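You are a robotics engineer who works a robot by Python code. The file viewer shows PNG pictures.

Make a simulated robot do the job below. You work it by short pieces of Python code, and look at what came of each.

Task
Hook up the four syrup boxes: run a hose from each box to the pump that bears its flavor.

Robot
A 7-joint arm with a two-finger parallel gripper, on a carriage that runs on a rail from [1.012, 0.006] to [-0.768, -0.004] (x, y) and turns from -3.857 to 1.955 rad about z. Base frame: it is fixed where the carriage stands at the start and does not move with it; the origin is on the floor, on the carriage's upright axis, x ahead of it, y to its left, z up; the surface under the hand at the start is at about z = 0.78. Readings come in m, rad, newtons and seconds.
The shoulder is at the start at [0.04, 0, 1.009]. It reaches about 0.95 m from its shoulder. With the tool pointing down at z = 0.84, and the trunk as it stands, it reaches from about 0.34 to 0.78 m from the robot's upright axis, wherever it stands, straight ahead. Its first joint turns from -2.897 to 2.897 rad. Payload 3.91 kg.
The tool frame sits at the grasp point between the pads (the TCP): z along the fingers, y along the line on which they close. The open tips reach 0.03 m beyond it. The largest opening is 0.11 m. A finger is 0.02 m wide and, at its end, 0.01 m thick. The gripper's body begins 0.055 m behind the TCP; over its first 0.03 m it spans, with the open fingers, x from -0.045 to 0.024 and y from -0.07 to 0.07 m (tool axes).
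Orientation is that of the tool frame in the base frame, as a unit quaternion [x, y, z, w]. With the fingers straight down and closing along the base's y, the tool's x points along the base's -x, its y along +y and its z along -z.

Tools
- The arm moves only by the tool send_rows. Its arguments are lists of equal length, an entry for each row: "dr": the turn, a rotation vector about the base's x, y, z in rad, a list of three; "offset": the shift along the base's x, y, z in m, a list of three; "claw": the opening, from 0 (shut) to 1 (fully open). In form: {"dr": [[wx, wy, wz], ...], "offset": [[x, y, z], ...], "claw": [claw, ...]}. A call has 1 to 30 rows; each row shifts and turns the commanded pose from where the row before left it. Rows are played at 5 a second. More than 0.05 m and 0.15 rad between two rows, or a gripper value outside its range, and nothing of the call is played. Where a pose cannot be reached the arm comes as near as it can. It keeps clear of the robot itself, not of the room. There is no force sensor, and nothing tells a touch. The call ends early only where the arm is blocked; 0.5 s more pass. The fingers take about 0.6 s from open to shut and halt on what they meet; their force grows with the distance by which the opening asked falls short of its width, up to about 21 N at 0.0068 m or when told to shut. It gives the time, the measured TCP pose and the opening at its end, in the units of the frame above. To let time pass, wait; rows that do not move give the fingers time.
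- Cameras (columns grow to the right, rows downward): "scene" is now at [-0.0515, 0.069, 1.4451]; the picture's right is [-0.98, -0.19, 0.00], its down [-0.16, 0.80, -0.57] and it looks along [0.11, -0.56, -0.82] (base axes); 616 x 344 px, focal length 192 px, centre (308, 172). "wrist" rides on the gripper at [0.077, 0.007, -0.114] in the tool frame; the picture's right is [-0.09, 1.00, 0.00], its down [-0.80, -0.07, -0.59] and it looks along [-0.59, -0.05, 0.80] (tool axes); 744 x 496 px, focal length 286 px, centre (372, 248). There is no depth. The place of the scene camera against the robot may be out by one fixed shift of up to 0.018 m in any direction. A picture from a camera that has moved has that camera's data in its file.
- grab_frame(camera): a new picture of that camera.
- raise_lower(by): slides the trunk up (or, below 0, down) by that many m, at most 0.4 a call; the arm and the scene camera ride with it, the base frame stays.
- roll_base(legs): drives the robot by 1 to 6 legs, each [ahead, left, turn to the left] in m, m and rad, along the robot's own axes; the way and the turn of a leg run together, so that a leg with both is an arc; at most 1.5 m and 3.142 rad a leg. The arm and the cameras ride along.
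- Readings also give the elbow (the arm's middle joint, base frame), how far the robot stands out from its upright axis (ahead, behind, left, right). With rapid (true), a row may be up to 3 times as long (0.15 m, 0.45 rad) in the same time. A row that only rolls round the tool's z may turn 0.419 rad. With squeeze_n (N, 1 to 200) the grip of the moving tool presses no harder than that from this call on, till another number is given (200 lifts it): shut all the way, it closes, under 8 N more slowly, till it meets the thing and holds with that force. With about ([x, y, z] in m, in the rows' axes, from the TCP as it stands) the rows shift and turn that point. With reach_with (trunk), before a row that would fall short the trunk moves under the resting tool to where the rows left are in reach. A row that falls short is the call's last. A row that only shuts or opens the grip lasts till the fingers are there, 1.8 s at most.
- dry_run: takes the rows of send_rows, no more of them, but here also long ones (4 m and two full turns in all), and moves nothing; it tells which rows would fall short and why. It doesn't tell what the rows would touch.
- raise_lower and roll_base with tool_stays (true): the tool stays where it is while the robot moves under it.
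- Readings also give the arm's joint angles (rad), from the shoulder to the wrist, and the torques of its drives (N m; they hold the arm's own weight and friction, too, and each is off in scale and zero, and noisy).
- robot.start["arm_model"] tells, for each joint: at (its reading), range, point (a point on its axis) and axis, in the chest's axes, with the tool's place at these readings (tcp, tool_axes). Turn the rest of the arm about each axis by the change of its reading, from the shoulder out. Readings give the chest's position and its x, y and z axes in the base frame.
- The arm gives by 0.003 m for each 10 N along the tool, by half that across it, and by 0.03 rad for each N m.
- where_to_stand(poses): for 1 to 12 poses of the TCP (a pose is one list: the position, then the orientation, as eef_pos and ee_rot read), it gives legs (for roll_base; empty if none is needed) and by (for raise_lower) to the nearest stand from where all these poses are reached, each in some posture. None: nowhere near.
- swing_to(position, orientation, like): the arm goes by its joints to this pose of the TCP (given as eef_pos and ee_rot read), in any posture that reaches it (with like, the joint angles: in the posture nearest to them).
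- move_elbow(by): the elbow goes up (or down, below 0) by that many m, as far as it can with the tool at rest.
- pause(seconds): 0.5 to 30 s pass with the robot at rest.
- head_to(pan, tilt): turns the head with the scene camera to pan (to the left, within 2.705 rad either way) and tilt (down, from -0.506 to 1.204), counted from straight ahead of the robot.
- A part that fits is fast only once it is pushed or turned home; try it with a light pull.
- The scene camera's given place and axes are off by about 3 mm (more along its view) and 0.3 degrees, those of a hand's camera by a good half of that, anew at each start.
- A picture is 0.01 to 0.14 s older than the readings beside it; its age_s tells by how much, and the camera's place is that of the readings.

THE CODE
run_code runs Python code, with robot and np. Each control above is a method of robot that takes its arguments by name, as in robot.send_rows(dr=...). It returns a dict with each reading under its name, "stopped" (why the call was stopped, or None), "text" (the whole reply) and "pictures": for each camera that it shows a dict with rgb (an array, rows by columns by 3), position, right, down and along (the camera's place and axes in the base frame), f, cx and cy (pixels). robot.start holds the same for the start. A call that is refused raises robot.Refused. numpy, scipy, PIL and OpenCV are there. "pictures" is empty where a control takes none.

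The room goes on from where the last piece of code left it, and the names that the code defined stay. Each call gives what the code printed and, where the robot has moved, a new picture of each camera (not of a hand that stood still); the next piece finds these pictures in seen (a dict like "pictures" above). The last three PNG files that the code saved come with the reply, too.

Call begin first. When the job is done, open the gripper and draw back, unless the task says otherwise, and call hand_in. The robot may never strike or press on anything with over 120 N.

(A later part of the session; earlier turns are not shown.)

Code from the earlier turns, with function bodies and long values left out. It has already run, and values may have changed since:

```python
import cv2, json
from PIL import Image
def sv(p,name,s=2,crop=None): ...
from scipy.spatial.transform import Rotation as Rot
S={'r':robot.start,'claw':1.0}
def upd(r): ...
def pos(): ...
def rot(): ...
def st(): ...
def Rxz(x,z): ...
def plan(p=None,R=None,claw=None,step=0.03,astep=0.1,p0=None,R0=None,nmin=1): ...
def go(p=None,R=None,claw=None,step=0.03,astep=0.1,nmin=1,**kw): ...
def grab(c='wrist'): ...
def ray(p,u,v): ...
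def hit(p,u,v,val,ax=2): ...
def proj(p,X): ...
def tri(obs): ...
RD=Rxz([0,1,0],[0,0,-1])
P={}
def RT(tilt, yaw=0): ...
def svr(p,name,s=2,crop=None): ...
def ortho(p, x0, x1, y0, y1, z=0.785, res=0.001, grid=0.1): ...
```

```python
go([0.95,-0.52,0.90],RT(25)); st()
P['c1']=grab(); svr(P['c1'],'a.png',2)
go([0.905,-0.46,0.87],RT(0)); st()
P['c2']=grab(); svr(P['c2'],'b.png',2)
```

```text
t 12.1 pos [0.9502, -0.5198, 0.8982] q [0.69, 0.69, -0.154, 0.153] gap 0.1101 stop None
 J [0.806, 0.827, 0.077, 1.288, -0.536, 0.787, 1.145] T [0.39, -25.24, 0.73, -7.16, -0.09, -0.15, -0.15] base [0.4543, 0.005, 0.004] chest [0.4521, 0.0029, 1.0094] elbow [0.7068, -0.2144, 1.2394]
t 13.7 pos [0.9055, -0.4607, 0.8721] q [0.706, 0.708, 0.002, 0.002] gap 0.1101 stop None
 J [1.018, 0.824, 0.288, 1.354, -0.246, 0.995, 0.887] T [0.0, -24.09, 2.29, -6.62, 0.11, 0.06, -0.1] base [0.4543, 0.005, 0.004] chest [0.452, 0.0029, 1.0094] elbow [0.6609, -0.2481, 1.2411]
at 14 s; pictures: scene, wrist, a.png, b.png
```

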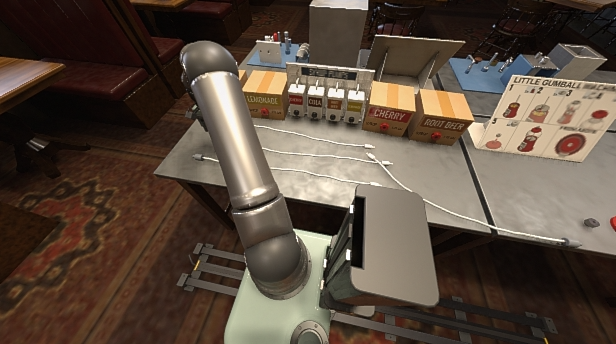

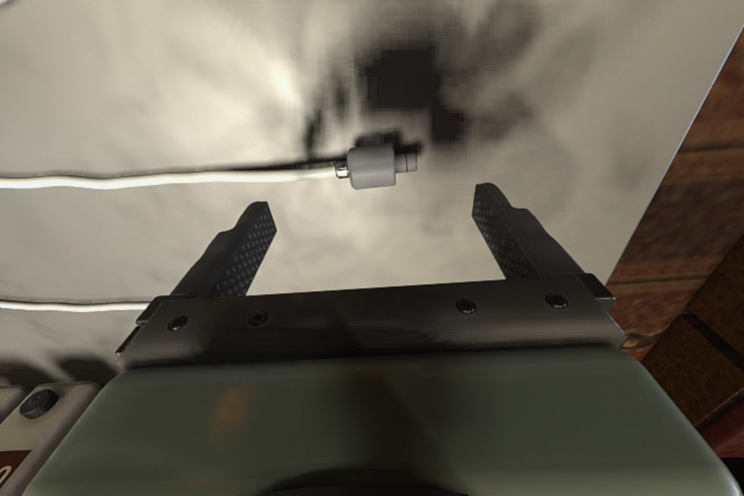

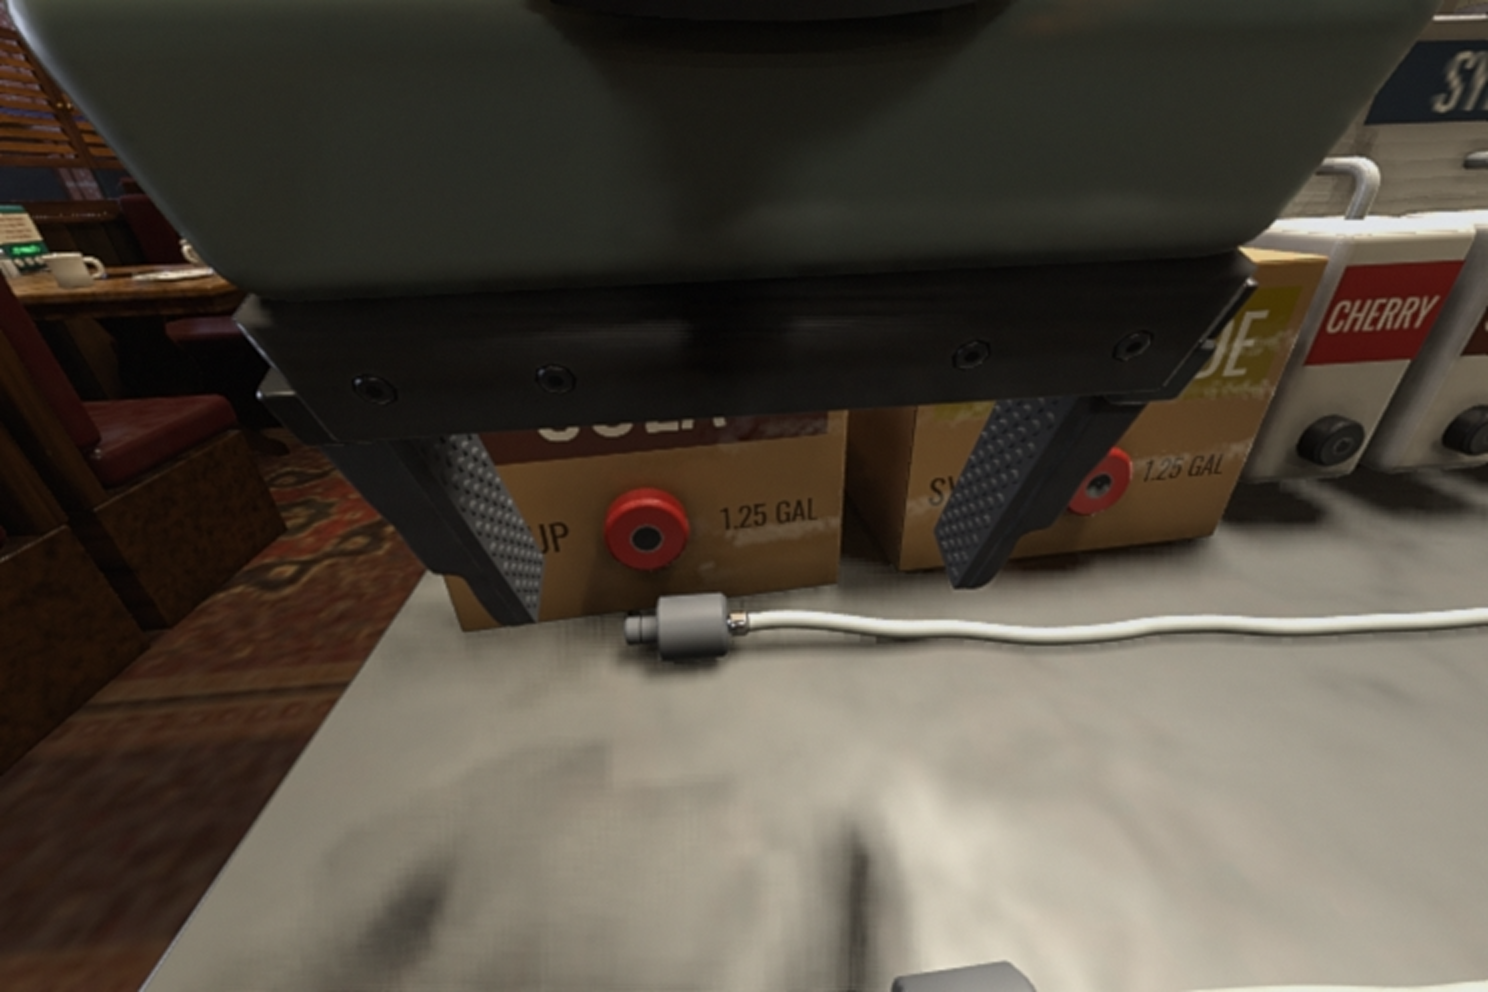

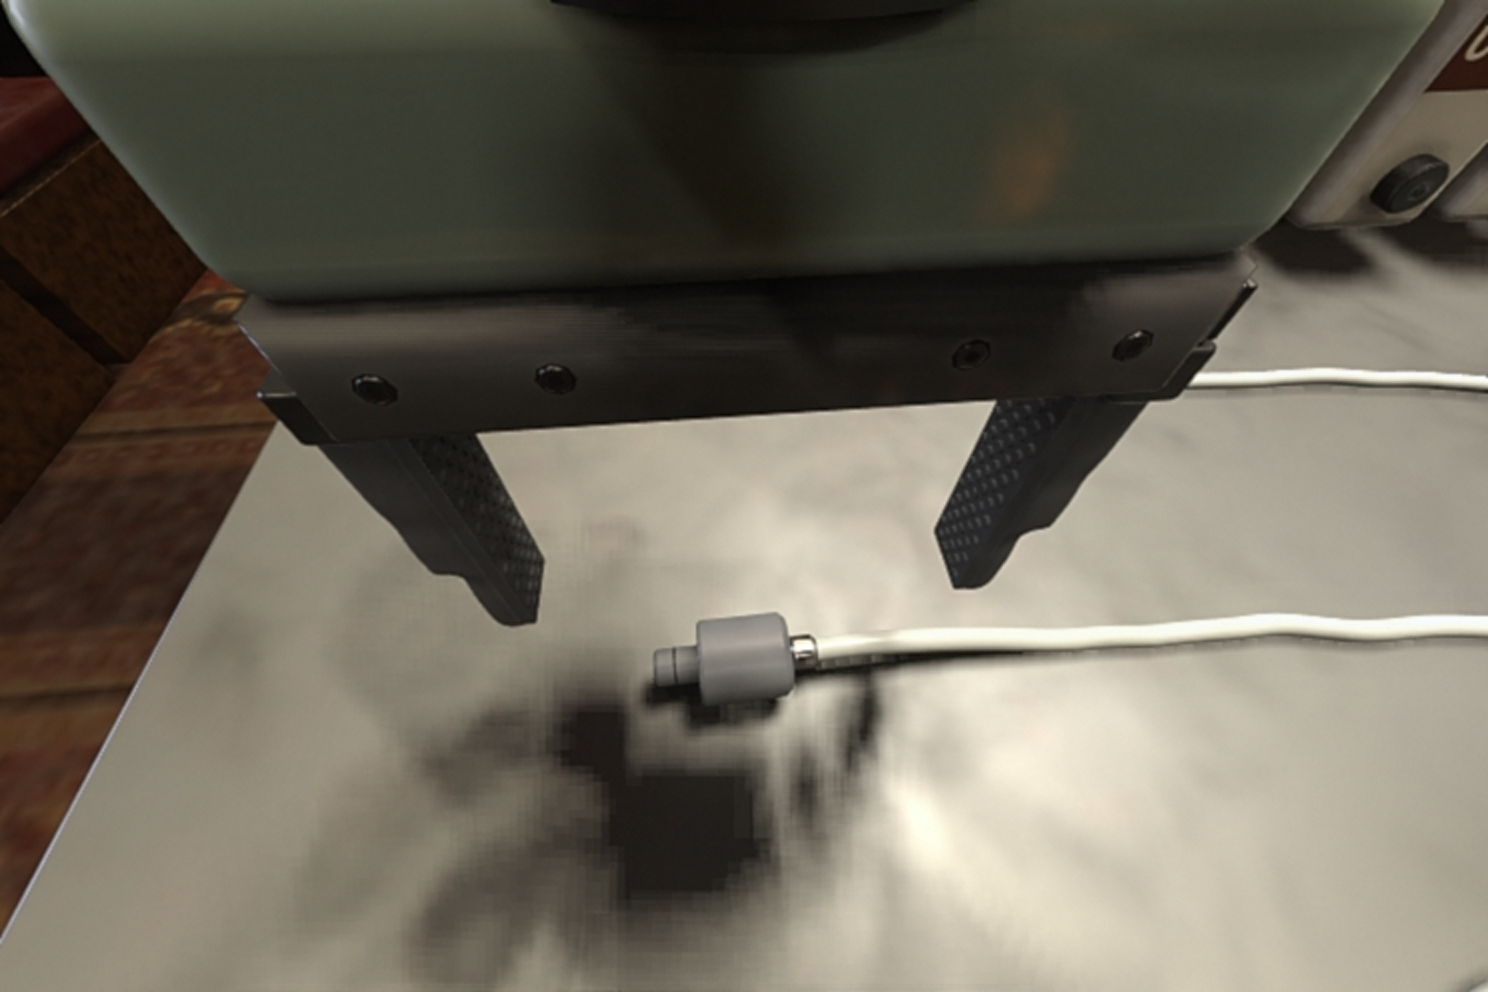

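```python
go([0.85,-0.42,1.1],RT(0)); st()
for n,(pa,ti) in zip('ab',[(1.57,1.0),(2.7,1.1)]):
    upd(robot.head_to(pan=pa,tilt=ti)); sv(grab('scene'),n+'.png',2)
upd(robot.head_to(pan=-1.57,tilt=1.0))
for k in ['o1','o2','o3','o4','c1','c2']:
    p=P[k]; print(k,p['position'],p['along'],p['f'],p['cx'],p['cy'])
```

```text
t 15.7 pos [0.8484, -0.4191, 1.1006] q [0.707, 0.707, -0.002, 0.001] gap 0.1101 stop None
 J [1.084, 0.443, 0.318, 1.34, -0.141, 1.377, 0.803] T [0.03, -20.07, 1.55, -6.95, 0.21, 0.06, -0.09] base [0.4543, 0.005, 0.004] chest [0.4521, 0.0028, 1.0096] elbow [0.5939, -0.1633, 1.3367]
o1 [ 0.2577 -0.324   1.3162] [-0.0527 -0.588  -0.8072] 286.5 372.0 248.0
o2 [ 0.4284 -0.3201  1.132 ] [-0.0537 -0.9467 -0.3174] 286.5 372.0 248.0
o3 [ 0.4289 -0.3248  1.1983] [-0.0509 -0.7215 -0.6906] 286.5 372.0 248.0
o4 [ 0.8785 -0.3215  1.1998] [-0.05   -0.7227 -0.6895] 286.5 372.0 248.0
c1 [ 0.9566 -0.4012  0.9714] [-0.0524 -0.8773 -0.477 ] 286.5 372.0 248.0
c2 [ 0.912  -0.3832  0.9878] [-0.0483 -0.592  -0.8045] 286.5 372.0 248.0
at 24 s; pictures: scene, wrist, a.png, b.png
```

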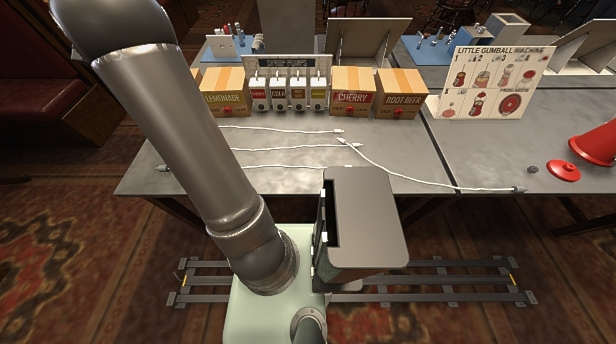

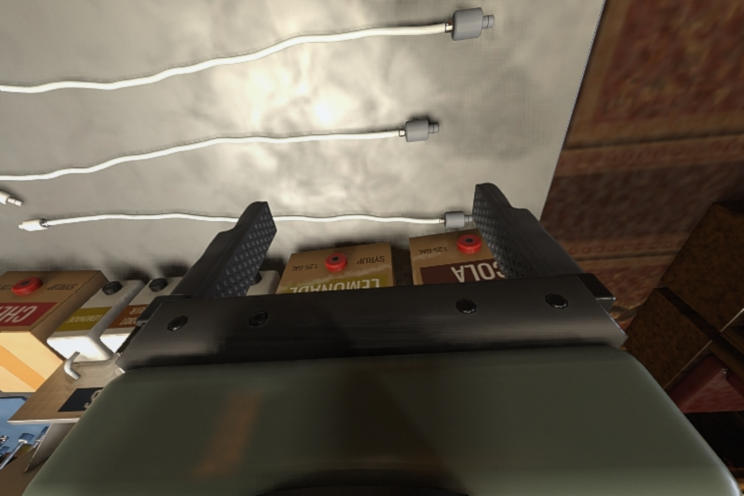

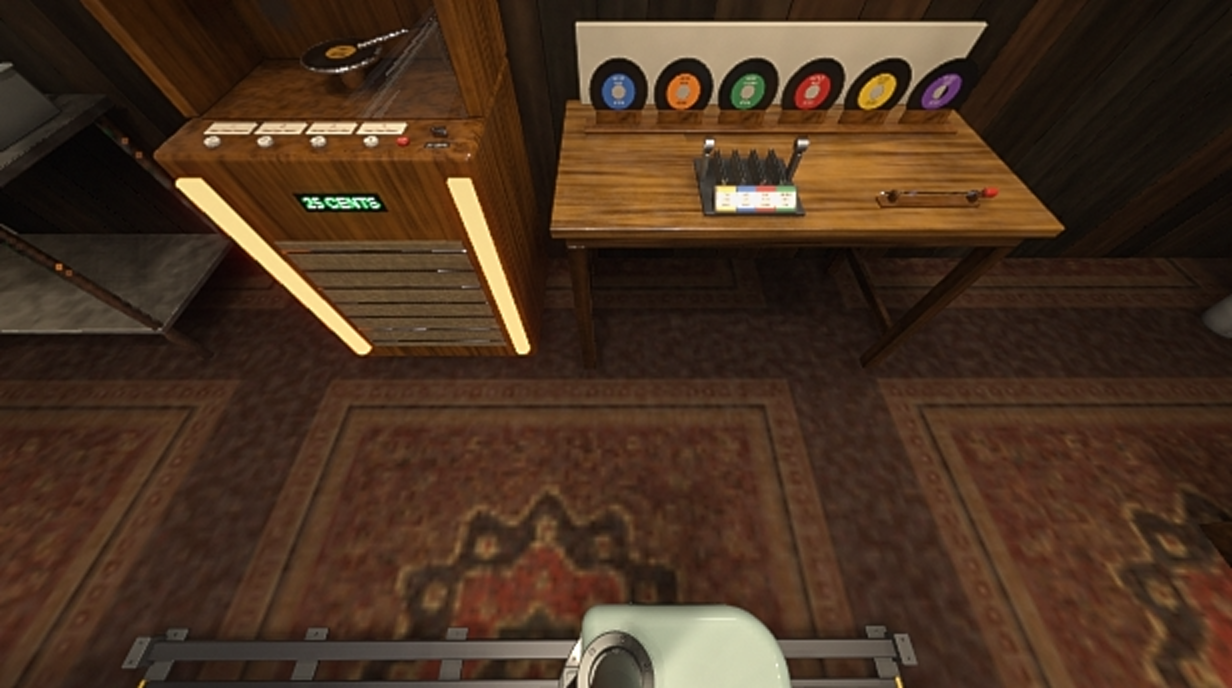

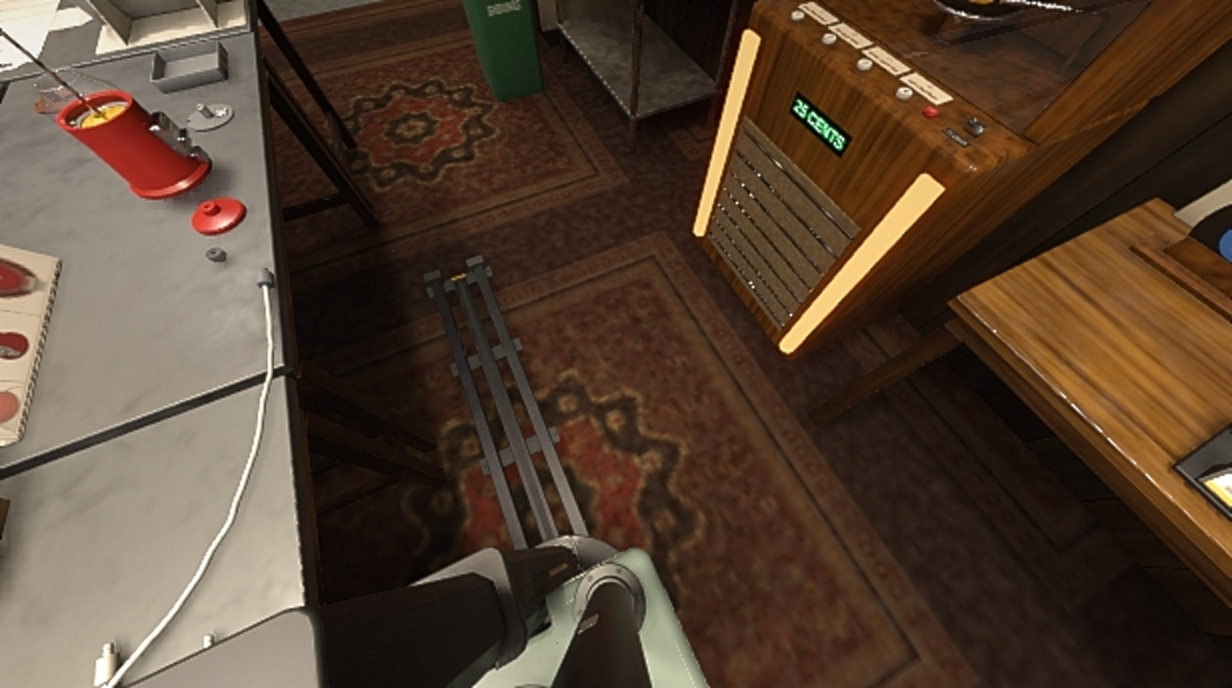

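```python
r=upd(robot.roll_base(legs=[[0,0,-1.571]],tool_stays=True)); print(r['text'])
upd(robot.head_to(pan=0,tilt=0.95)); sv(grab('scene'),'a.png',2)
```

```text
t: 37.2
eef_pos: [0.8511, -0.4161, 1.1001]
ee_rot: [0.705, 0.709, -0.001, -0.003]
finger_gap: 0.1101
joint angles: [-0.244, 0.559, 0.887, 1.342, -0.429, 1.443, 1.114]
joint torques: [-0.07, -18.45, 4.4, -6.51, 0.14, -0.01, -0.08]
elbow: [0.5358, -0.2461, 1.3197]
trunk travel left (down, up): [-0.454, 0.136]
robot x, y, heading: [0.4495, 0.0033, -1.563]
stands out: [0.475, 0.209, 0.771, 1.429]
chest position: [0.4516, 0.003, 1.0096]
chest axes: [[0.0068, -1.0, 0.0], [1.0, 0.0068, 0.0], [0.0, 0.0, 1.0]]
head pan, tilt: [-1.571, 0.998]
at 39 s; pictures: scene, wrist, a.png
```

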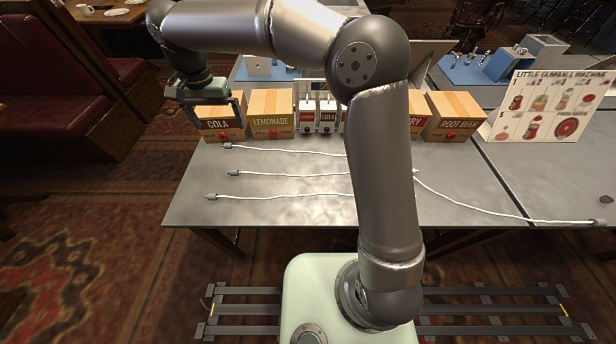

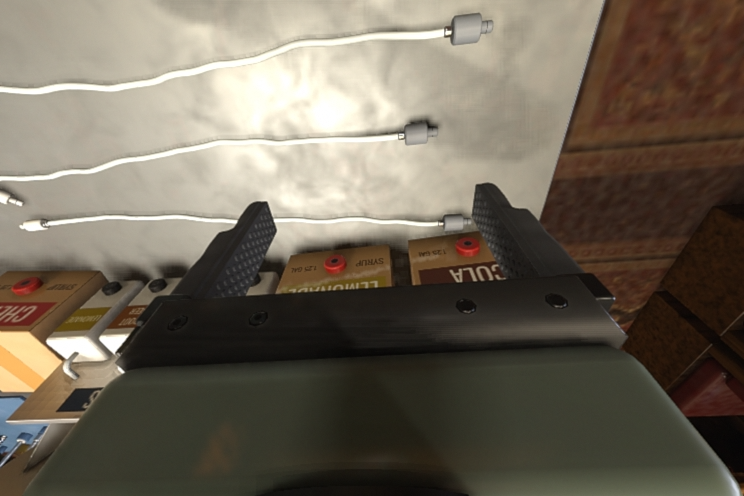

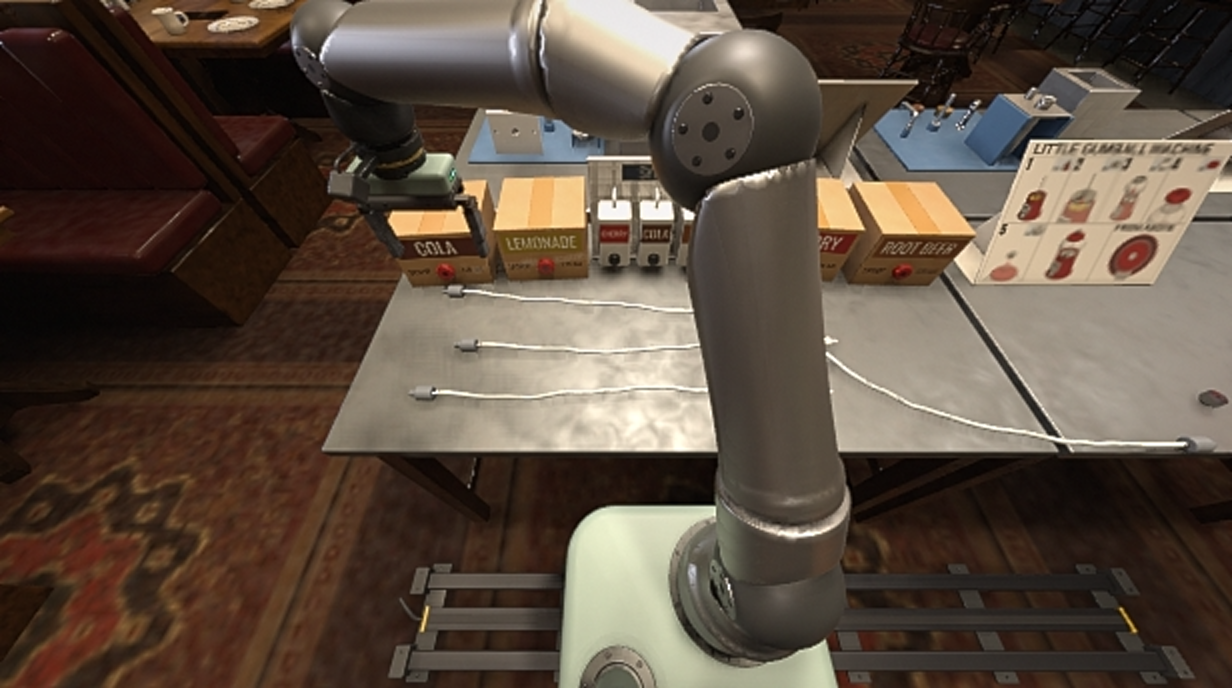

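```python
r=upd(robot.move_elbow(by=0.1)); st()
V=[]
def snap(tag=''):
    r=robot.grab_frame(camera='wrist'); p=r['pictures']['wrist']; p=dict(p)
    p['eef']=np.array(S['r']['eef_pos']); p['q']=np.array(S['r']['ee_rot']); p['J']=S['r']['joint angles']; p['tag']=tag; p['base']=S['r']['robot x, y, heading']; p['id']=len(V)
    V.append(p); return p
views=[([0.95,-0.52,0.93],RT(28,0)),([0.87,-0.53,0.88],RT(30,20)),([0.78,-0.55,0.87],RT(28,0)),([0.70,-0.54,0.92],RT(30,-25)),([0.62,-0.57,0.87],RT(28,0)),
([0.55,-0.55,0.95],RT(20,30)),([0.48,-0.58,0.87],RT(28,0)),([0.42,-0.55,0.95],RT(20,-30)),([0.35,-0.58,0.87],RT(28,0)),([0.27,-0.54,0.92],RT(30,20)),([0.19,-0.56,0.87],RT(28,0)),([0.08,-0.53,0.92],RT(28,-20)),([-0.02,-0.54,0.88],RT(28,-5))]
for p_,R_ in views:
    r=go(p_,R_)
    if r['stopped']: break
    snap('scan'); print(np.array(r['eef_pos'])-p_, r['joint angles'])
def mont(ims,name,cols=3,s=1):
    h,w=ims[0].shape[:2]; rows=(len(ims)+cols-1)//cols
    M=np.zeros((rows*h,cols*w,3),np.uint8)
    for i,im in enumerate(ims): M[i//cols*h:i//cols*h+h,i%cols*w:i%cols*w+w]=im
    sv(M,name,s)
mont([v['rgb'][:320][::-1,::-1] for v in V],'a.png',3,0.9)
```

```text
t 40.4 pos [0.8508, -0.4163, 1.1002] q [0.705, 0.709, -0.002, -0.003] gap 0.1101 stop None
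 J [-0.459, 0.469, 0.518, 1.34, -0.23, 1.398, 0.974] T [0.41, -18.82, 2.82, -7.1, 0.08, -0.01, -0.06] base [0.4495, 0.0033, -1.563] chest [0.451, 0.0011, 1.0075] elbow [0.5569, -0.2083, 1.3312]
[ 0.0017 -0.0022  0.0001] [-0.766, 0.808, 0.237, 1.264, -0.728, 0.901, 1.326]
[-0.0012 -0.0003  0.0001] [-0.6, 0.684, 0.223, 1.674, -0.887, 0.436, 1.145]
[-0.0011  0.0013 -0.0009] [-0.597, 0.648, 0.089, 1.752, -0.815, 0.487, 1.351]
[ 0.0006 -0.0002  0.    ] [-0.627, 0.511, -0.019, 1.834, -0.766, 0.658, 1.642]
[-0.0001 -0.0006  0.001 ] [-0.305, 0.531, 0.072, 1.972, -0.859, 0.274, 1.152]
[0.0004 0.0015 0.0004] [0.562, 0.471, 0.859, 1.963, -0.443, 0.555, 0.0]
[ 0.0008  0.0001 -0.0015] [0.047, 0.499, 0.131, 2.046, -0.689, 0.15, 0.73]
[-0.0002  0.0014  0.0005] [0.166, 0.339, 0.199, 1.97, -0.447, 0.586, 0.885]
[ 0.0014 -0.0014  0.0004] [0.56, 0.545, 0.405, 2.012, -0.55, 0.162, 0.271]
[-0.001  -0.0012  0.    ] [1.295, 0.688, 1.045, 1.979, -0.522, 0.426, -0.389]
[-0.0007  0.0004 -0.0012] [1.103, 0.717, 0.721, 1.864, -0.579, 0.323, -0.087]
[0.0003 0.0013 0.0007] [1.162, 0.635, 0.621, 1.747, -0.476, 0.424, 0.026]
[ 0.     -0.0009  0.0001] [1.325, 0.981, 0.815, 1.377, -0.506, 0.646, -0.459]
at 60 s; pictures: scene, wrist
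```

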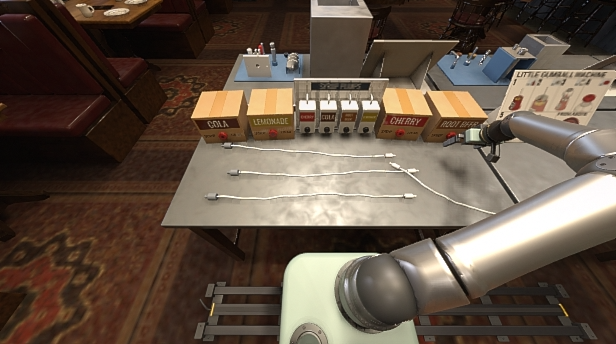

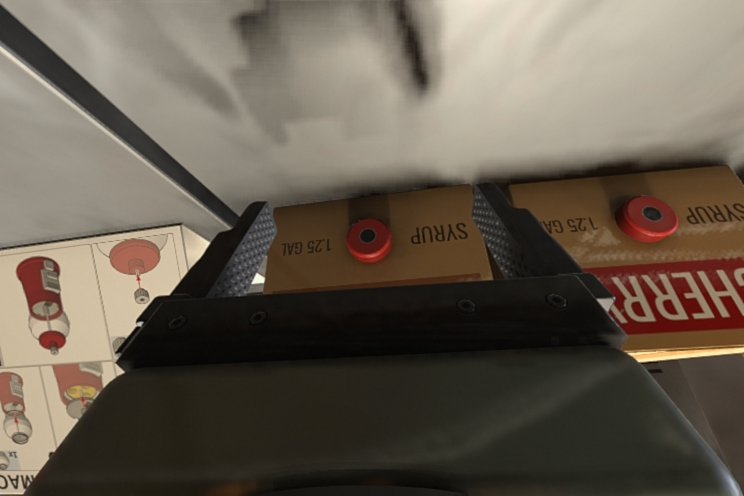

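View /workdir/runs/start0/a.png

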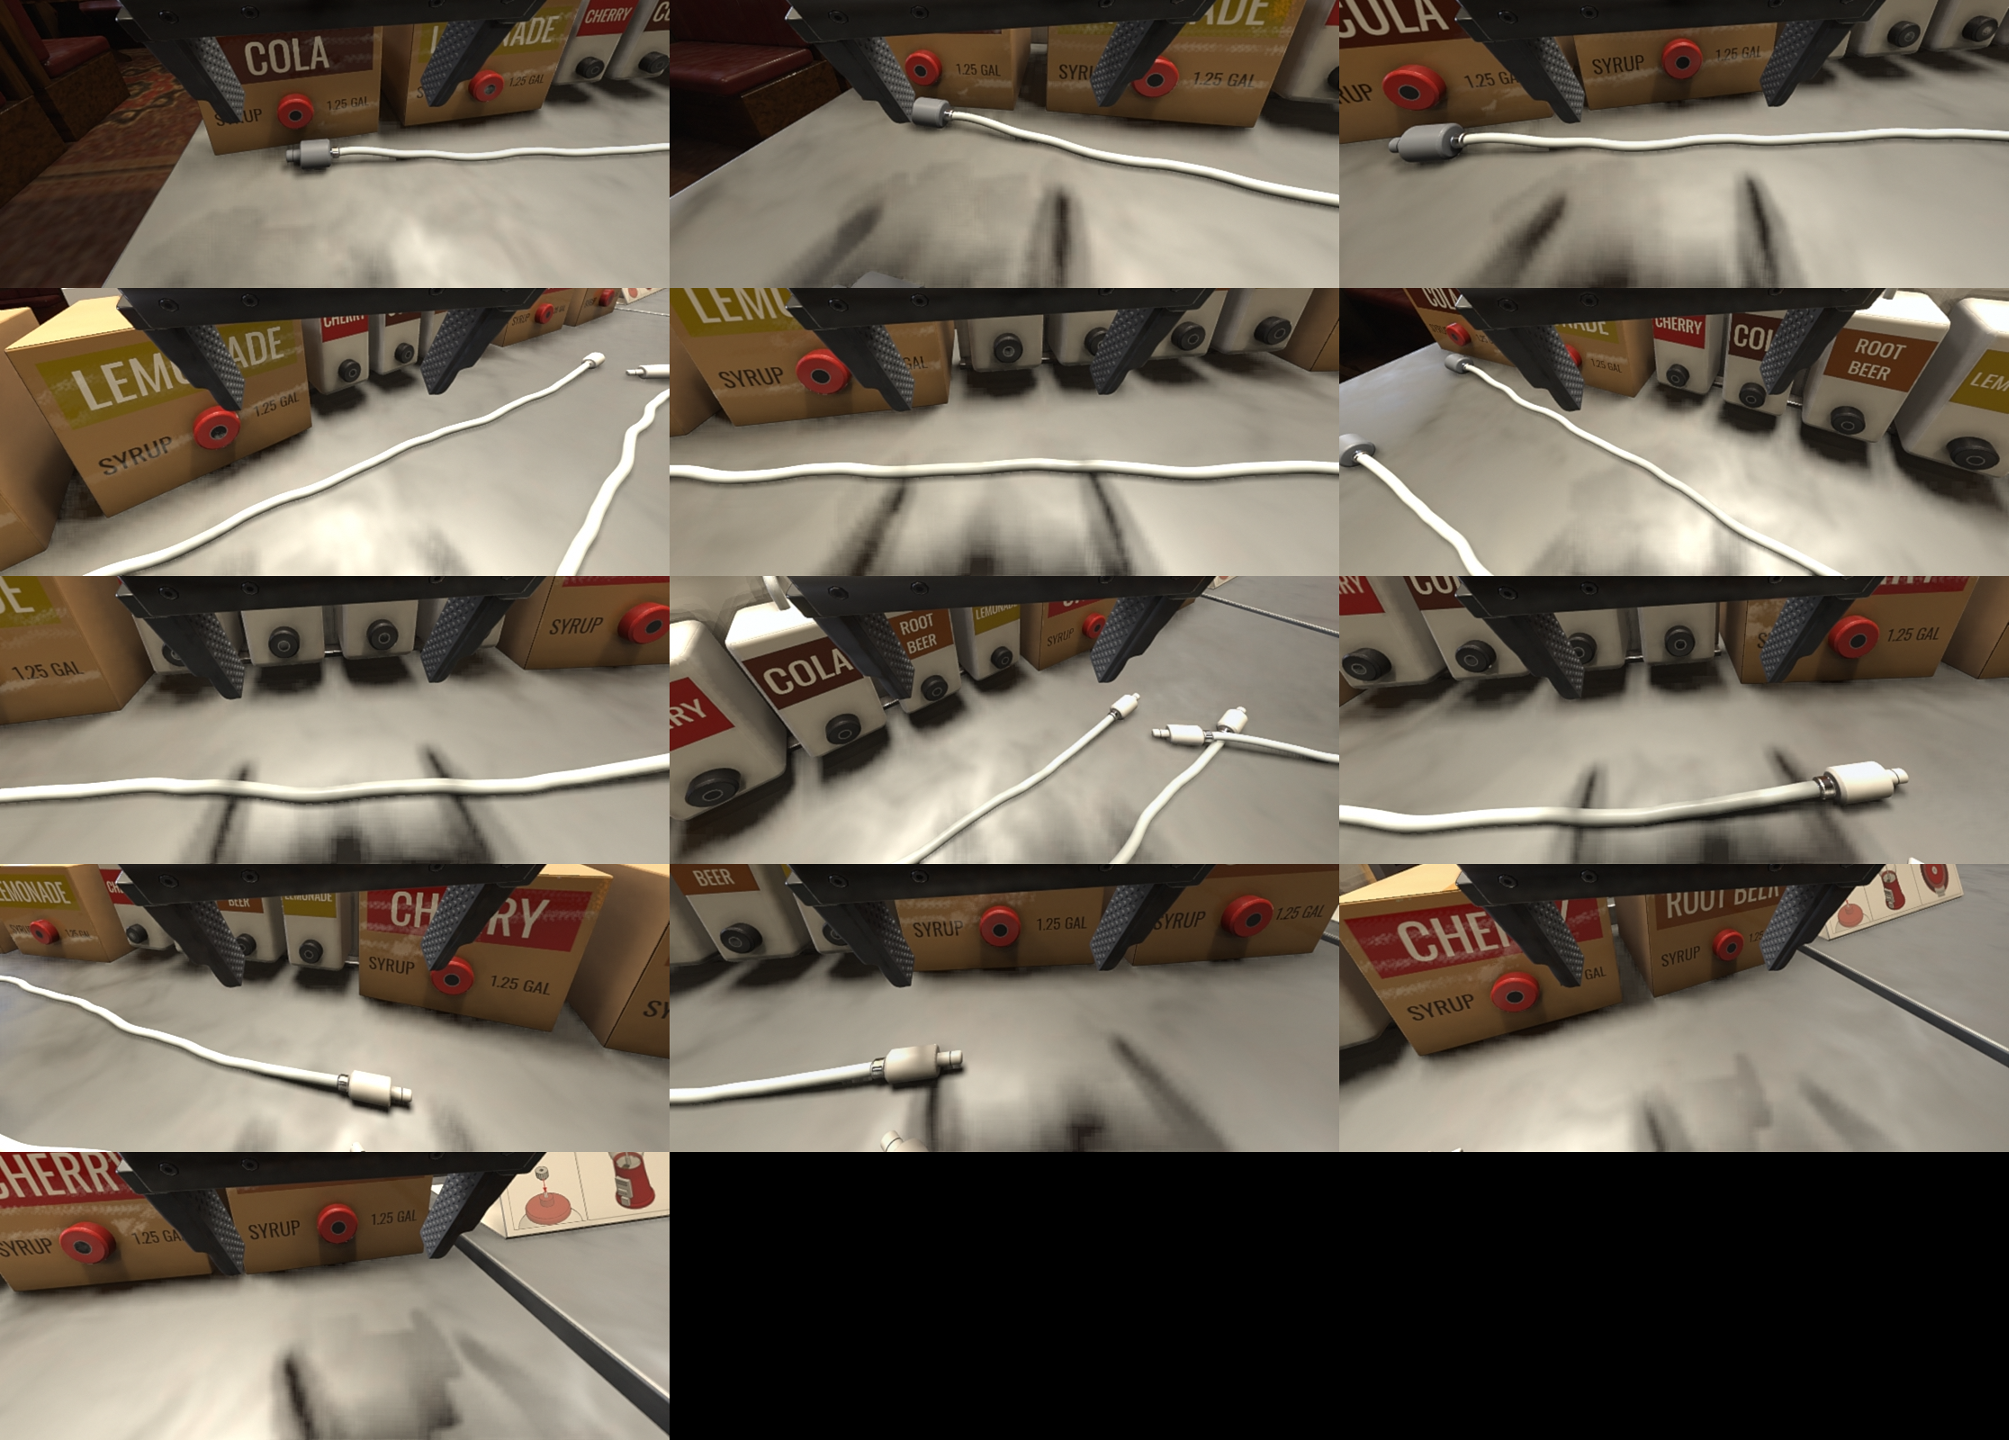

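```python
def nrm(yaw): # insertion direction (into port) for yaw deg: 0 = -y ; positive = CCW about z
    a=np.radians(yaw); return np.array([np.sin(a),-np.cos(a),0])
PORT={'bCO':[np.array([0.985,-0.618,0.835]),6.],'bLE':[np.array([0.768,-0.641,0.835]),3.],'pCH':[np.array([0.612,-0.67,0.833]),0.],'pCO':[np.array([0.521,-0.67,0.833]),0.],
'pRB':[np.array([0.431,-0.67,0.833]),0.],'pLE':[np.array([0.341,-0.67,0.833]),0.],'bCH':[np.array([0.19,-0.649,0.835]),-4.],'bRB':[np.array([-0.035,-0.63,0.835]),-1.]}
def rect(p,C,ex,ey,half=0.025,res=0.00025,hy=None):
    s=np.arange(-half,half+1e-9,res); t=s if hy is None else np.arange(-hy,hy+1e-9,res)
    A,B=np.meshgrid(s,t); W=C+A[...,None]*ex+B[...,None]*ey
    uv=proj(p,W).astype(np.float32)
    return cv2.remap(p['rgb'],uv[...,0]-0.5,uv[...,1]-0.5,cv2.INTER_CUBIC)
def paxes(yaw):
    n=nrm(yaw); ey=np.array([0,0,-1.]); ex=np.cross(n,-ey); return ex,ey,n
rows=[]
for k,(C,yw) in PORT.items():
    ex,ey,n=paxes(yw); ims=[]
    for v in V:
        uv=proj(v,C); d=C-v['position']
        if 10<uv[0]<734 and 10<uv[1]<290 and d@v['along']>0 and np.linalg.norm(d)<0.45:
            im=rect(v,C,ex,ey,res=0.0003); cv2.putText(im,f"{k} {v['id']}",(2,12),0,0.45,(0,255,0),1); c=im.shape[0]//2; cv2.drawMarker(im,(c,c),(0,255,255),0,6); ims.append(im)
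    ims=(ims+[np.zeros_like(ims[0])]*9)[:9]; rows+=ims
mont(rows,'b.png',9,1)
```

```text
at 60 s; pictures: b.png
```

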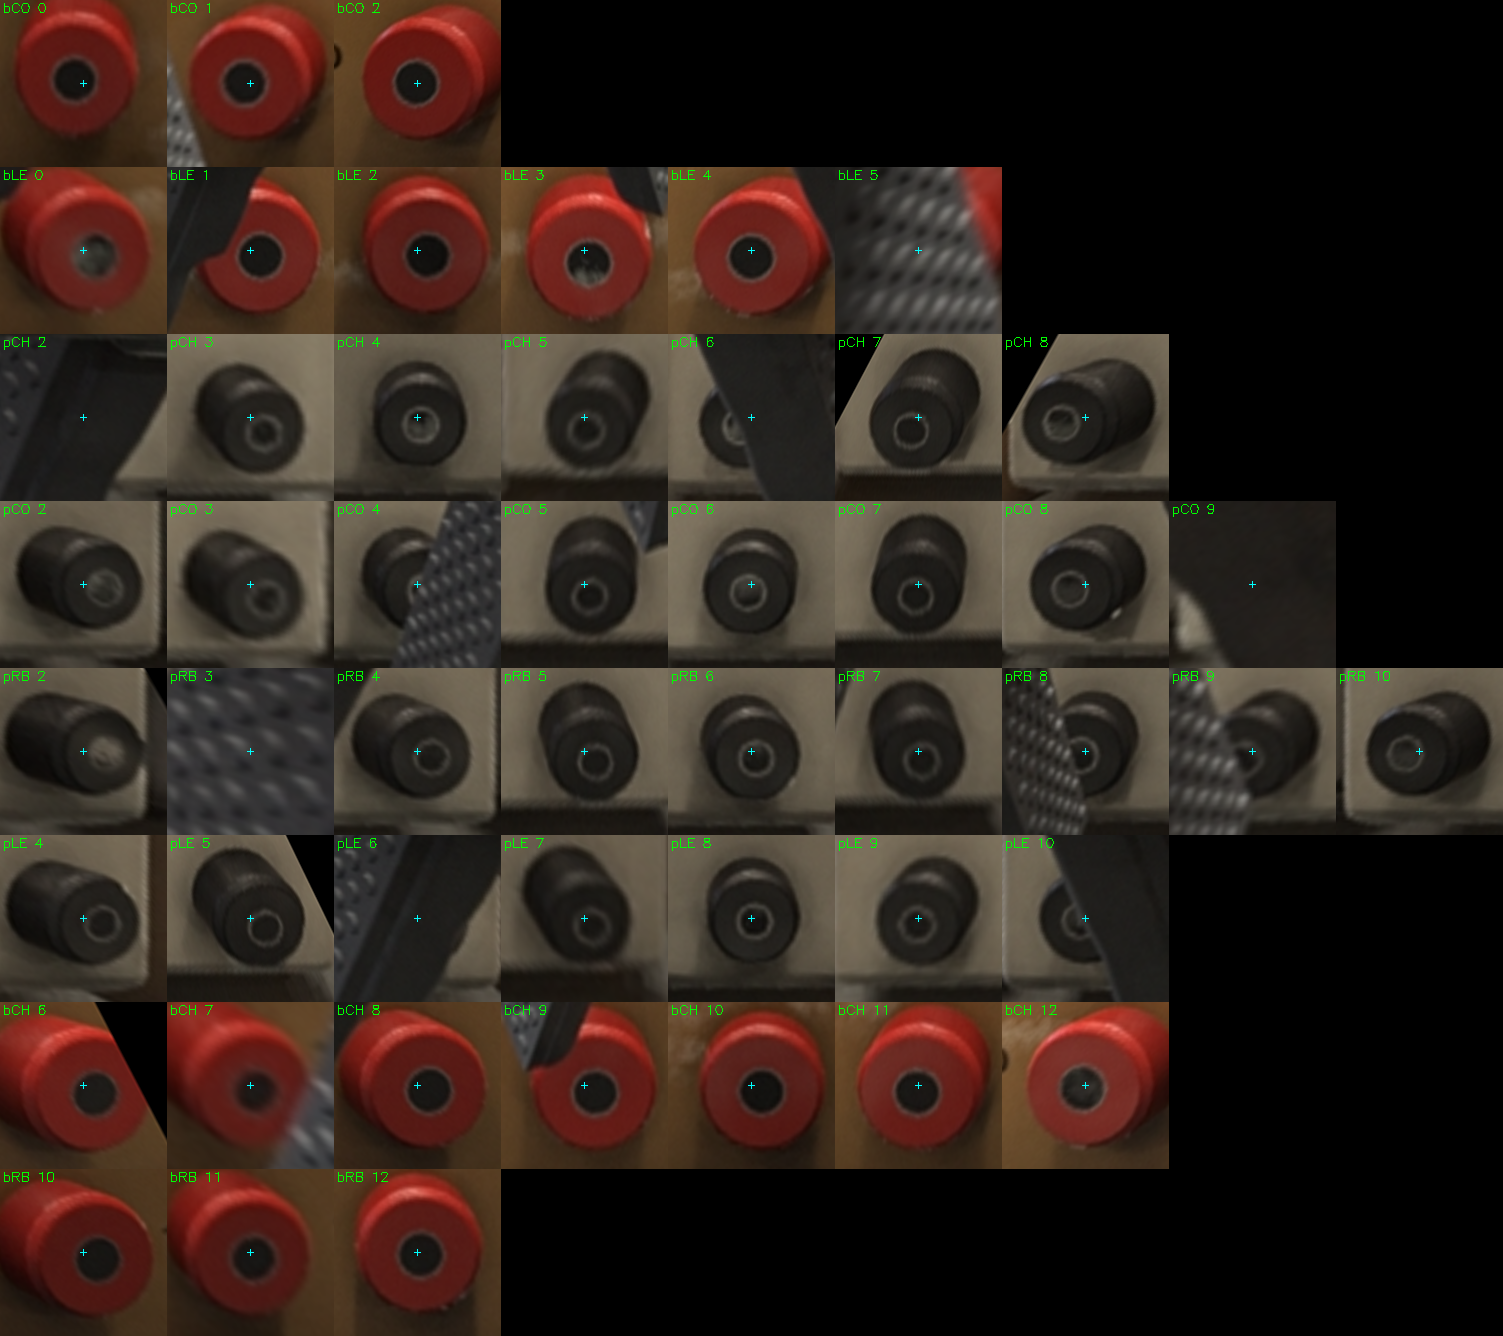

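```python
from scipy.ndimage import map_coordinates, gaussian_filter
from scipy.optimize import least_squares, minimize
# robot's given camera pose -> corrected pose
CAL={'t':np.zeros(3),'w':np.zeros(3)}
def cor(p,t=None,w=None):
    t=CAL['t'] if t is None else t; w=CAL['w'] if w is None else w
    M=np.c_[p['right'],p['down'],p['along']]; M=Rot.from_matrix(M).as_matrix()
    q=dict(p); q['position']=p['position']+M@t; M2=M@Rot.from_rotvec(w).as_matrix()
    q['right'],q['down'],q['along']=M2.T; return q
def samp(img,uv): return map_coordinates(img,[uv[...,1]-0.5,uv[...,0]-0.5],order=3,mode='nearest',prefilter=False)
from scipy.ndimage import spline_filter
def ringfit(p,C,yaw,r0,search=0.008,arc=None):
    ex,ey,n=paxes(yaw); g=spline_filter(p['rgb'][...,1].astype(float),3)
    th=np.linspace(0,2*np.pi,48,endpoint=False) if arc is None else np.radians(np.linspace(arc[0],arc[1],36))
    D=np.cos(th)[:,None]*ex-np.sin(th)[:,None]*ey
    def resp(x):
        c=C+x[0]*ex+x[1]*ey; r=x[2]
        f=lambda rr: samp(g,proj(p,c+rr*D))
        a=f(r); return a-f(r-0.0012),a-f(r+0.0012)
    def sc(x):
        a,b=resp(x); return -np.mean(np.tanh(a/20)+np.tanh(b/20))
    def sc0(x):
        a,b=resp(x); return -np.mean(np.tanh(np.minimum(a,b)/10))
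    gs=np.arange(-search,search+1e-9,0.0005)
    best=min(((sc0([a,b,r0]),a,b) for a in gs for b in gs))
    o=minimize(lambda x:sc(x*1e-3),[best[1]*1e3,best[2]*1e3,r0*1e3],method='Nelder-Mead',options={'initial_simplex':np.array([best[1]*1e3,best[2]*1e3,r0*1e3])+np.r_[np.zeros((1,3)),0.3*np.eye(3)],'xatol':0.005})
    x=o.x*1e-3; a,b=resp(x); c=C+x[0]*ex+x[1]*ey
    return dict(c=c,r=x[2],uv=proj(p,c),q=np.mean(np.minimum(a,b)>1),rang=x[2]/np.linalg.norm(c-p['position']))
good={'bCO':[0,1,2],'bLE':[1,2,3,4],'pCH':[3,4,5,7,8],'pCO':[2,3,5,6,7,8],'pRB':[4,5,6,7,10],'pLE':[4,5,7,8,9],'bCH':[6,8,9,10,11,12],'bRB':[10,11,12]}
OBS=[]
for k,ids in good.items():
    for i in ids:
        f=ringfit(V[i],PORT[k][0],PORT[k][1],0.007 if k[0]=='b' else 0.005); OBS.append((k,i,f)); print(k,i,f['uv'].round(1),round(f['r']*1e3,2),round(f['q'],2))
```

```text
bCO 0 [415.6 191.4] 6.81 1.0
bCO 1 [465.3 240.9] 6.82 1.0
bCO 2 [666.1 216.9] 6.72 1.0
bLE 1 [204.5 230.6] 6.95 1.0
bLE 2 [362.1 250.2] 6.94 1.0
bLE 3 [500.9 159.7] 6.89 0.9
bLE 4 [576.  221.5] 6.97 1.0
pCH 3 [351.9 225.5] 4.84 1.0
pCH 4 [367.3 249.5] 4.88 1.0
pCH 5 [370.6 218.9] 4.91 1.0
pCH 7 [696.   76.4] 4.91 1.0
pCH 8 [722.  216.5] 4.86 1.0
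pCO 2 [110.2 279.1] 4.76 0.85
pCO 3 [290.3 245.7] 4.98 1.0
pCO 5 [286.4 195.9] 4.77 1.0
pCO 6 [428.5 241.9] 4.9 1.0
pCO 7 [549.1 143.9] 4.84 1.0
pCO 8 [597.4 225.9] 4.96 1.0
pRB 4 [162. 263.] 4.86 1.0
pRB 5 [178.8 166.8] 4.84 1.0
pRB 6 [317.  250.7] 4.89 1.0
pRB 7 [446.7 191.3] 4.84 1.0
pRB 10 [671.  233.2] 4.84 1.0
pLE 4 [ 65.9 269.4] 4.89 1.0
pLE 5 [ 36.9 128.2] 4.81 1.0
pLE 7 [371. 226.] 4.81 1.0
pLE 8 [364.8 243.5] 4.9 1.0
pLE 9 [400.9 219.4] 4.91 1.0
bCH 6 [ 17.6 263.5] 6.87 0.98
bCH 8 [167.4 247.5] 6.95 1.0
bCH 9 [242. 191.] 6.89 1.0
bCH 10 [376.7 246.2] 6.98 1.0
bCH 11 [548.6 172. ] 6.94 1.0
bCH 12 [652.2 213.7] 6.98 1.0
bRB 10 [ 95.1 257.6] 6.95 1.0
bRB 11 [307.9 226.5] 7.01 1.0
bRB 12 [367.8 235.7] 6.94 1.0
at 60 s; pictures: none, as the robot has not moved
```

```python
def BA(OBS,sp=0.0005,sr=0.002,spx=0.25,verbose=True):
    keys=sorted(set(o[0] for o in OBS)); vids=sorted(set(o[1] for o in OBS))
    def unpack(x):
        return x[:3],x[3:6],dict(zip(keys,x[6:6+3*len(keys)].reshape(-1,3))),dict(zip(vids,x[6+3*len(keys):].reshape(-1,6)))
    def res(x):
        t,w,X,N=unpack(x); cams={i:cor(V[i],t+N[i][:3],w+N[i][3:]) for i in vids}
        r=[(proj(cams[i],X[k])-f['uv'])/spx for k,i,f in OBS]
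        r+=[t/0.002,w/0.003]+[np.r_[N[i][:3]/sp,N[i][3:]/sr] for i in vids]
        return np.concatenate(r)
    x0=np.r_[np.zeros(6),np.concatenate([[o[2]['c'] for o in OBS if o[0]==k][0] for k in keys]),np.zeros(6*len(vids))]
    o=least_squares(res,x0,x_scale=1e-3,loss='soft_l1',f_scale=2); t,w,X,N=unpack(o.x)
    cov=np.linalg.inv(o.jac.T@o.jac); sd=np.sqrt(np.diag(cov))
    if verbose:
        print('t',t*1e3,sd[:3]*1e3,'w',np.degrees(w),np.degrees(sd[3:6]),'cost',o.cost,'n',len(OBS)*2-3*len(keys))
        for j,k in enumerate(keys): print(k,X[k],sd[6+3*j:9+3*j]*1e3,'r',np.round([f['rang']*np.linalg.norm(X[k]-cor(V[i],t,w)['position'])*1e3 for kk,i,f in OBS if kk==k and 'rang' in f],2))
        print('view noise rms',np.std(list(N.values()),0)*1e3,'px rms',np.std(o.fun[:2*len(OBS)])*spx)
    return t,w,X,N
for sp,sr in [(0.0001,0.0003),(0.0005,0.002),(0.001,0.003)]:
    t,w,X,N=BA(OBS,sp,sr)
for v in V:
    R_=Rot.from_quat(v['q']); M=np.c_[v['right'],v['down'],v['along']]
    print(R_.inv().apply(v['position']-v['eef']),(R_.inv()*Rot.from_matrix(M)).as_rotvec())
```

```text
t [ 0.6323 -1.951   3.4037] [0.3561 1.196  0.6347] w [ 0.0156 -0.219  -0.0794] [0.0799 0.0443 0.0232] cost 99.1510481945094 n 50
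bCH [ 0.1879 -0.6486  0.8313] [0.3236 0.3551 1.2612] r [6.82 6.88 6.82 6.89 6.86 6.89]
bCO [ 0.9879 -0.623   0.8302] [0.4404 0.5131 1.2669] r [6.91 6.89 6.81]
bLE [ 0.7654 -0.6405  0.8311] [0.3254 0.4594 1.2863] r [6.89 6.85 6.79 6.86]
bRB [-0.0359 -0.629   0.832 ] [0.4117 0.5119 1.2891] r [6.84 6.93 6.85]
pCH [ 0.6101 -0.6663  0.8303] [0.3646 0.341  1.2699] r [4.71 4.75 4.79 4.79 4.7 ]
pCO [ 0.5201 -0.6663  0.8306] [0.3335 0.3169 1.2809] r [4.66 4.87 4.66 4.76 4.72 4.81]
pLE [ 0.34   -0.6676  0.8307] [0.3382 0.3478 1.2546] r [4.81 4.73 4.72 4.8  4.81]
pRB [ 0.4299 -0.6676  0.8303] [0.3351 0.3306 1.2597] r [4.77 4.75 4.79 4.75 4.73]
view noise rms [0.1386 0.1475 0.0716 0.2716 0.4486 0.1149] px rms 0.35049018769618295
t [ 0.7941 -0.6553  2.7664] [0.7448 1.7368 1.1192] w [ 0.0636 -0.1611 -0.0591] [0.1157 0.0743 0.0555] cost 13.453359686196006 n 50
bCH [ 0.1881 -0.6487  0.8324] [0.8086 0.9967 1.9544] r [6.82 6.89 6.83 6.9  6.86 6.9 ]
bCO [ 0.9884 -0.6225  0.8315] [1.2006 1.4319 2.0721] r [6.9  6.89 6.81]
bLE [ 0.7656 -0.6412  0.8321] [0.7709 1.0934 1.9652] r [6.91 6.87 6.81 6.88]
bRB [-0.0362 -0.6303  0.8326] [0.9827 1.2929 2.0303] r [6.87 6.96 6.9 ]
pCH [ 0.6107 -0.6664  0.8316] [0.855  0.8745 1.9495] r [4.71 4.76 4.8  4.79 4.71]
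pCO [ 0.5206 -0.6666  0.8317] [0.8552 0.8481 1.9584] r [4.66 4.87 4.66 4.77 4.73 4.82]
pLE [ 0.3405 -0.6675  0.8318] [0.8806 0.8791 1.9501] r [4.81 4.73 4.72 4.8  4.82]
pRB [ 0.4306 -0.667   0.8319] [0.8583 0.8527 1.953 ] r [4.76 4.74 4.77 4.73 4.73]
view noise rms [0.339  0.2192 0.2725 1.0266 1.0255 0.5236] px rms 0.06355777389591992
t [0.5838 0.0795 1.8941] [1.0978 1.8108 1.3847] w [ 0.0191 -0.1248 -0.0473] [0.1322 0.1037 0.0809] cost 5.708925978177047 n 50
bCH [ 0.1881 -0.6486  0.8334] [1.232  1.5106 2.1067] r [6.82 6.89 6.83 6.91 6.87 6.9 ]
bCO [ 0.9884 -0.6221  0.8327] [1.9035 2.32   2.3902] r [6.9  6.89 6.81]
bLE [ 0.7655 -0.641   0.8332] [1.1709 1.6818 2.1344] r [6.91 6.88 6.81 6.88]
bRB [-0.0365 -0.6304  0.8334] [1.5552 2.0206 2.2781] r [6.88 6.98 6.92]
pCH [ 0.6106 -0.6658  0.833 ] [1.2795 1.322  2.09  ] r [4.71 4.75 4.79 4.79 4.71]
pCO [ 0.5206 -0.6661  0.8331] [1.2858 1.2717 2.0935] r [4.65 4.87 4.66 4.77 4.73 4.82]
pLE [ 0.3405 -0.6672  0.8331] [1.3359 1.3355 2.099 ] r [4.81 4.72 4.72 4.8  4.82]
pRB [ 0.4305 -0.6667  0.8331] [1.2919 1.2732 2.0885] r [4.76 4.74 4.78 4.73 4.73]
view noise rms [0.4919 0.3208 0.4018 0.8573 0.7753 0.5055] px rms 0.03154224519792676
[ 0.0779  0.0064 -0.1165] [-0.4825 -0.5279  1.597 ]
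[ 0.0764  0.0075 -0.1167] [-0.4824 -0.524   1.5986]
[ 0.0768  0.0074 -0.1158] [-0.4834 -0.5267  1.5967]
[ 0.0766  0.0067 -0.1144] [-0.4804 -0.5211  1.5974]
[ 0.0771  0.0083 -0.1157] [-0.4808 -0.5244  1.5989]
[ 0.0769  0.0065 -0.1142] [-0.4804 -0.5272  1.5966]
[ 0.0769  0.0083 -0.1152] [-0.4817 -0.5277  1.5986]
[ 0.0756  0.0073 -0.1143] [-0.4809 -0.5261  1.5984]
[ 0.0767  0.007  -0.1169] [-0.4798 -0.5274  1.5975]
[ 0.0772  0.0067 -0.1153] [-0.4823 -0.5235  1.5968]
[ 0.0764  0.0062 -0.1172] [-0.4802 -0.5264  1.5981]
[ 0.0764  0.0075 -0.1162] [-0.4804 -0.5264  1.5965]
[ 0.0758  0.0071 -0.117 ] [-0.4833 -0.5256  1.5983]
at 60 s; pictures: none, as the robot has not moved
```

```python
t,w,X,N=BA(OBS,0.0005,0.0015); CAL['t'],CAL['w']=t,w
for k in X: PORT[k][0]=X[k]
def vc(i): return cor(V[i],t+N[i][:3],w+N[i][3:]) if i in N else cor(V[i])
def side(p,C,a,half=0.045,hy=0.022,res=0.0001):
    d=C-p['position']; e=np.cross(d,a); e/=np.linalg.norm(e)
    im=rect(p,C,a,e,half,res,hy)
    for s in np.arange(-half,half,0.005):
        c=int(round((s+half)/res)); cv2.line(im,(c,0),(c,14 if round(s*1000)%10==0 else 7),(255,0,0),1)
        if round(s*1000)%10==0: cv2.putText(im,'%d'%round(s*1000),(c-8,28),0,0.4,(255,0,0),1)
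    for s in np.arange(-0.02,0.0201,0.005):
        c=int(round((s+hy)/res)); cv2.line(im,(0,c),(10,c),(255,0,0),1)
    cv2.line(im,(0,im.shape[0]//2),(im.shape[1],im.shape[0]//2),(0,255,255),1)
    return im
ims=[side(vc(i),np.array([0.25,-0.553,0.792]),np.array([-1.,0,0])) for i in (7,8,9,10)]+[side(vc(i),np.array([0.972,-0.600,0.797]),np.array([1.,0,0])) for i in (0,1)]
mont(ims,'a.png',2)
```

```text
t [ 0.7441 -0.6952  2.8182] [0.7154 1.71   1.0709] w [ 0.057  -0.1602 -0.0595] [0.1063 0.0694 0.0484] cost 15.560740893877497 n 50
bCH [ 0.1881 -0.6488  0.8323] [0.7627 0.8983 1.9159] r [6.82 6.89 6.83 6.9  6.86 6.9 ]
bCO [ 0.9884 -0.6225  0.8315] [1.0979 1.2915 2.0159] r [6.9  6.89 6.81]
bLE [ 0.7656 -0.6413  0.832 ] [0.7326 1.0279 1.9293] r [6.91 6.88 6.81 6.88]
bRB [-0.0362 -0.6303  0.8325] [0.9377 1.1983 1.9868] r [6.87 6.96 6.9 ]
pCH [ 0.6107 -0.6663  0.8316] [0.8087 0.7905 1.9163] r [4.71 4.75 4.8  4.79 4.71]
pCO [ 0.5205 -0.6666  0.8317] [0.8058 0.7658 1.924 ] r [4.66 4.87 4.66 4.77 4.73 4.82]
pLE [ 0.3404 -0.6675  0.8318] [0.8229 0.7938 1.9153] r [4.81 4.73 4.72 4.8  4.82]
pRB [ 0.4305 -0.667   0.8319] [0.8049 0.7752 1.9177] r [4.76 4.74 4.77 4.73 4.73]
view noise rms [0.3899 0.2899 0.2856 0.7527 0.7739 0.4464] px rms 0.06563430254177886
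at 60 s; pictures: a.png
```

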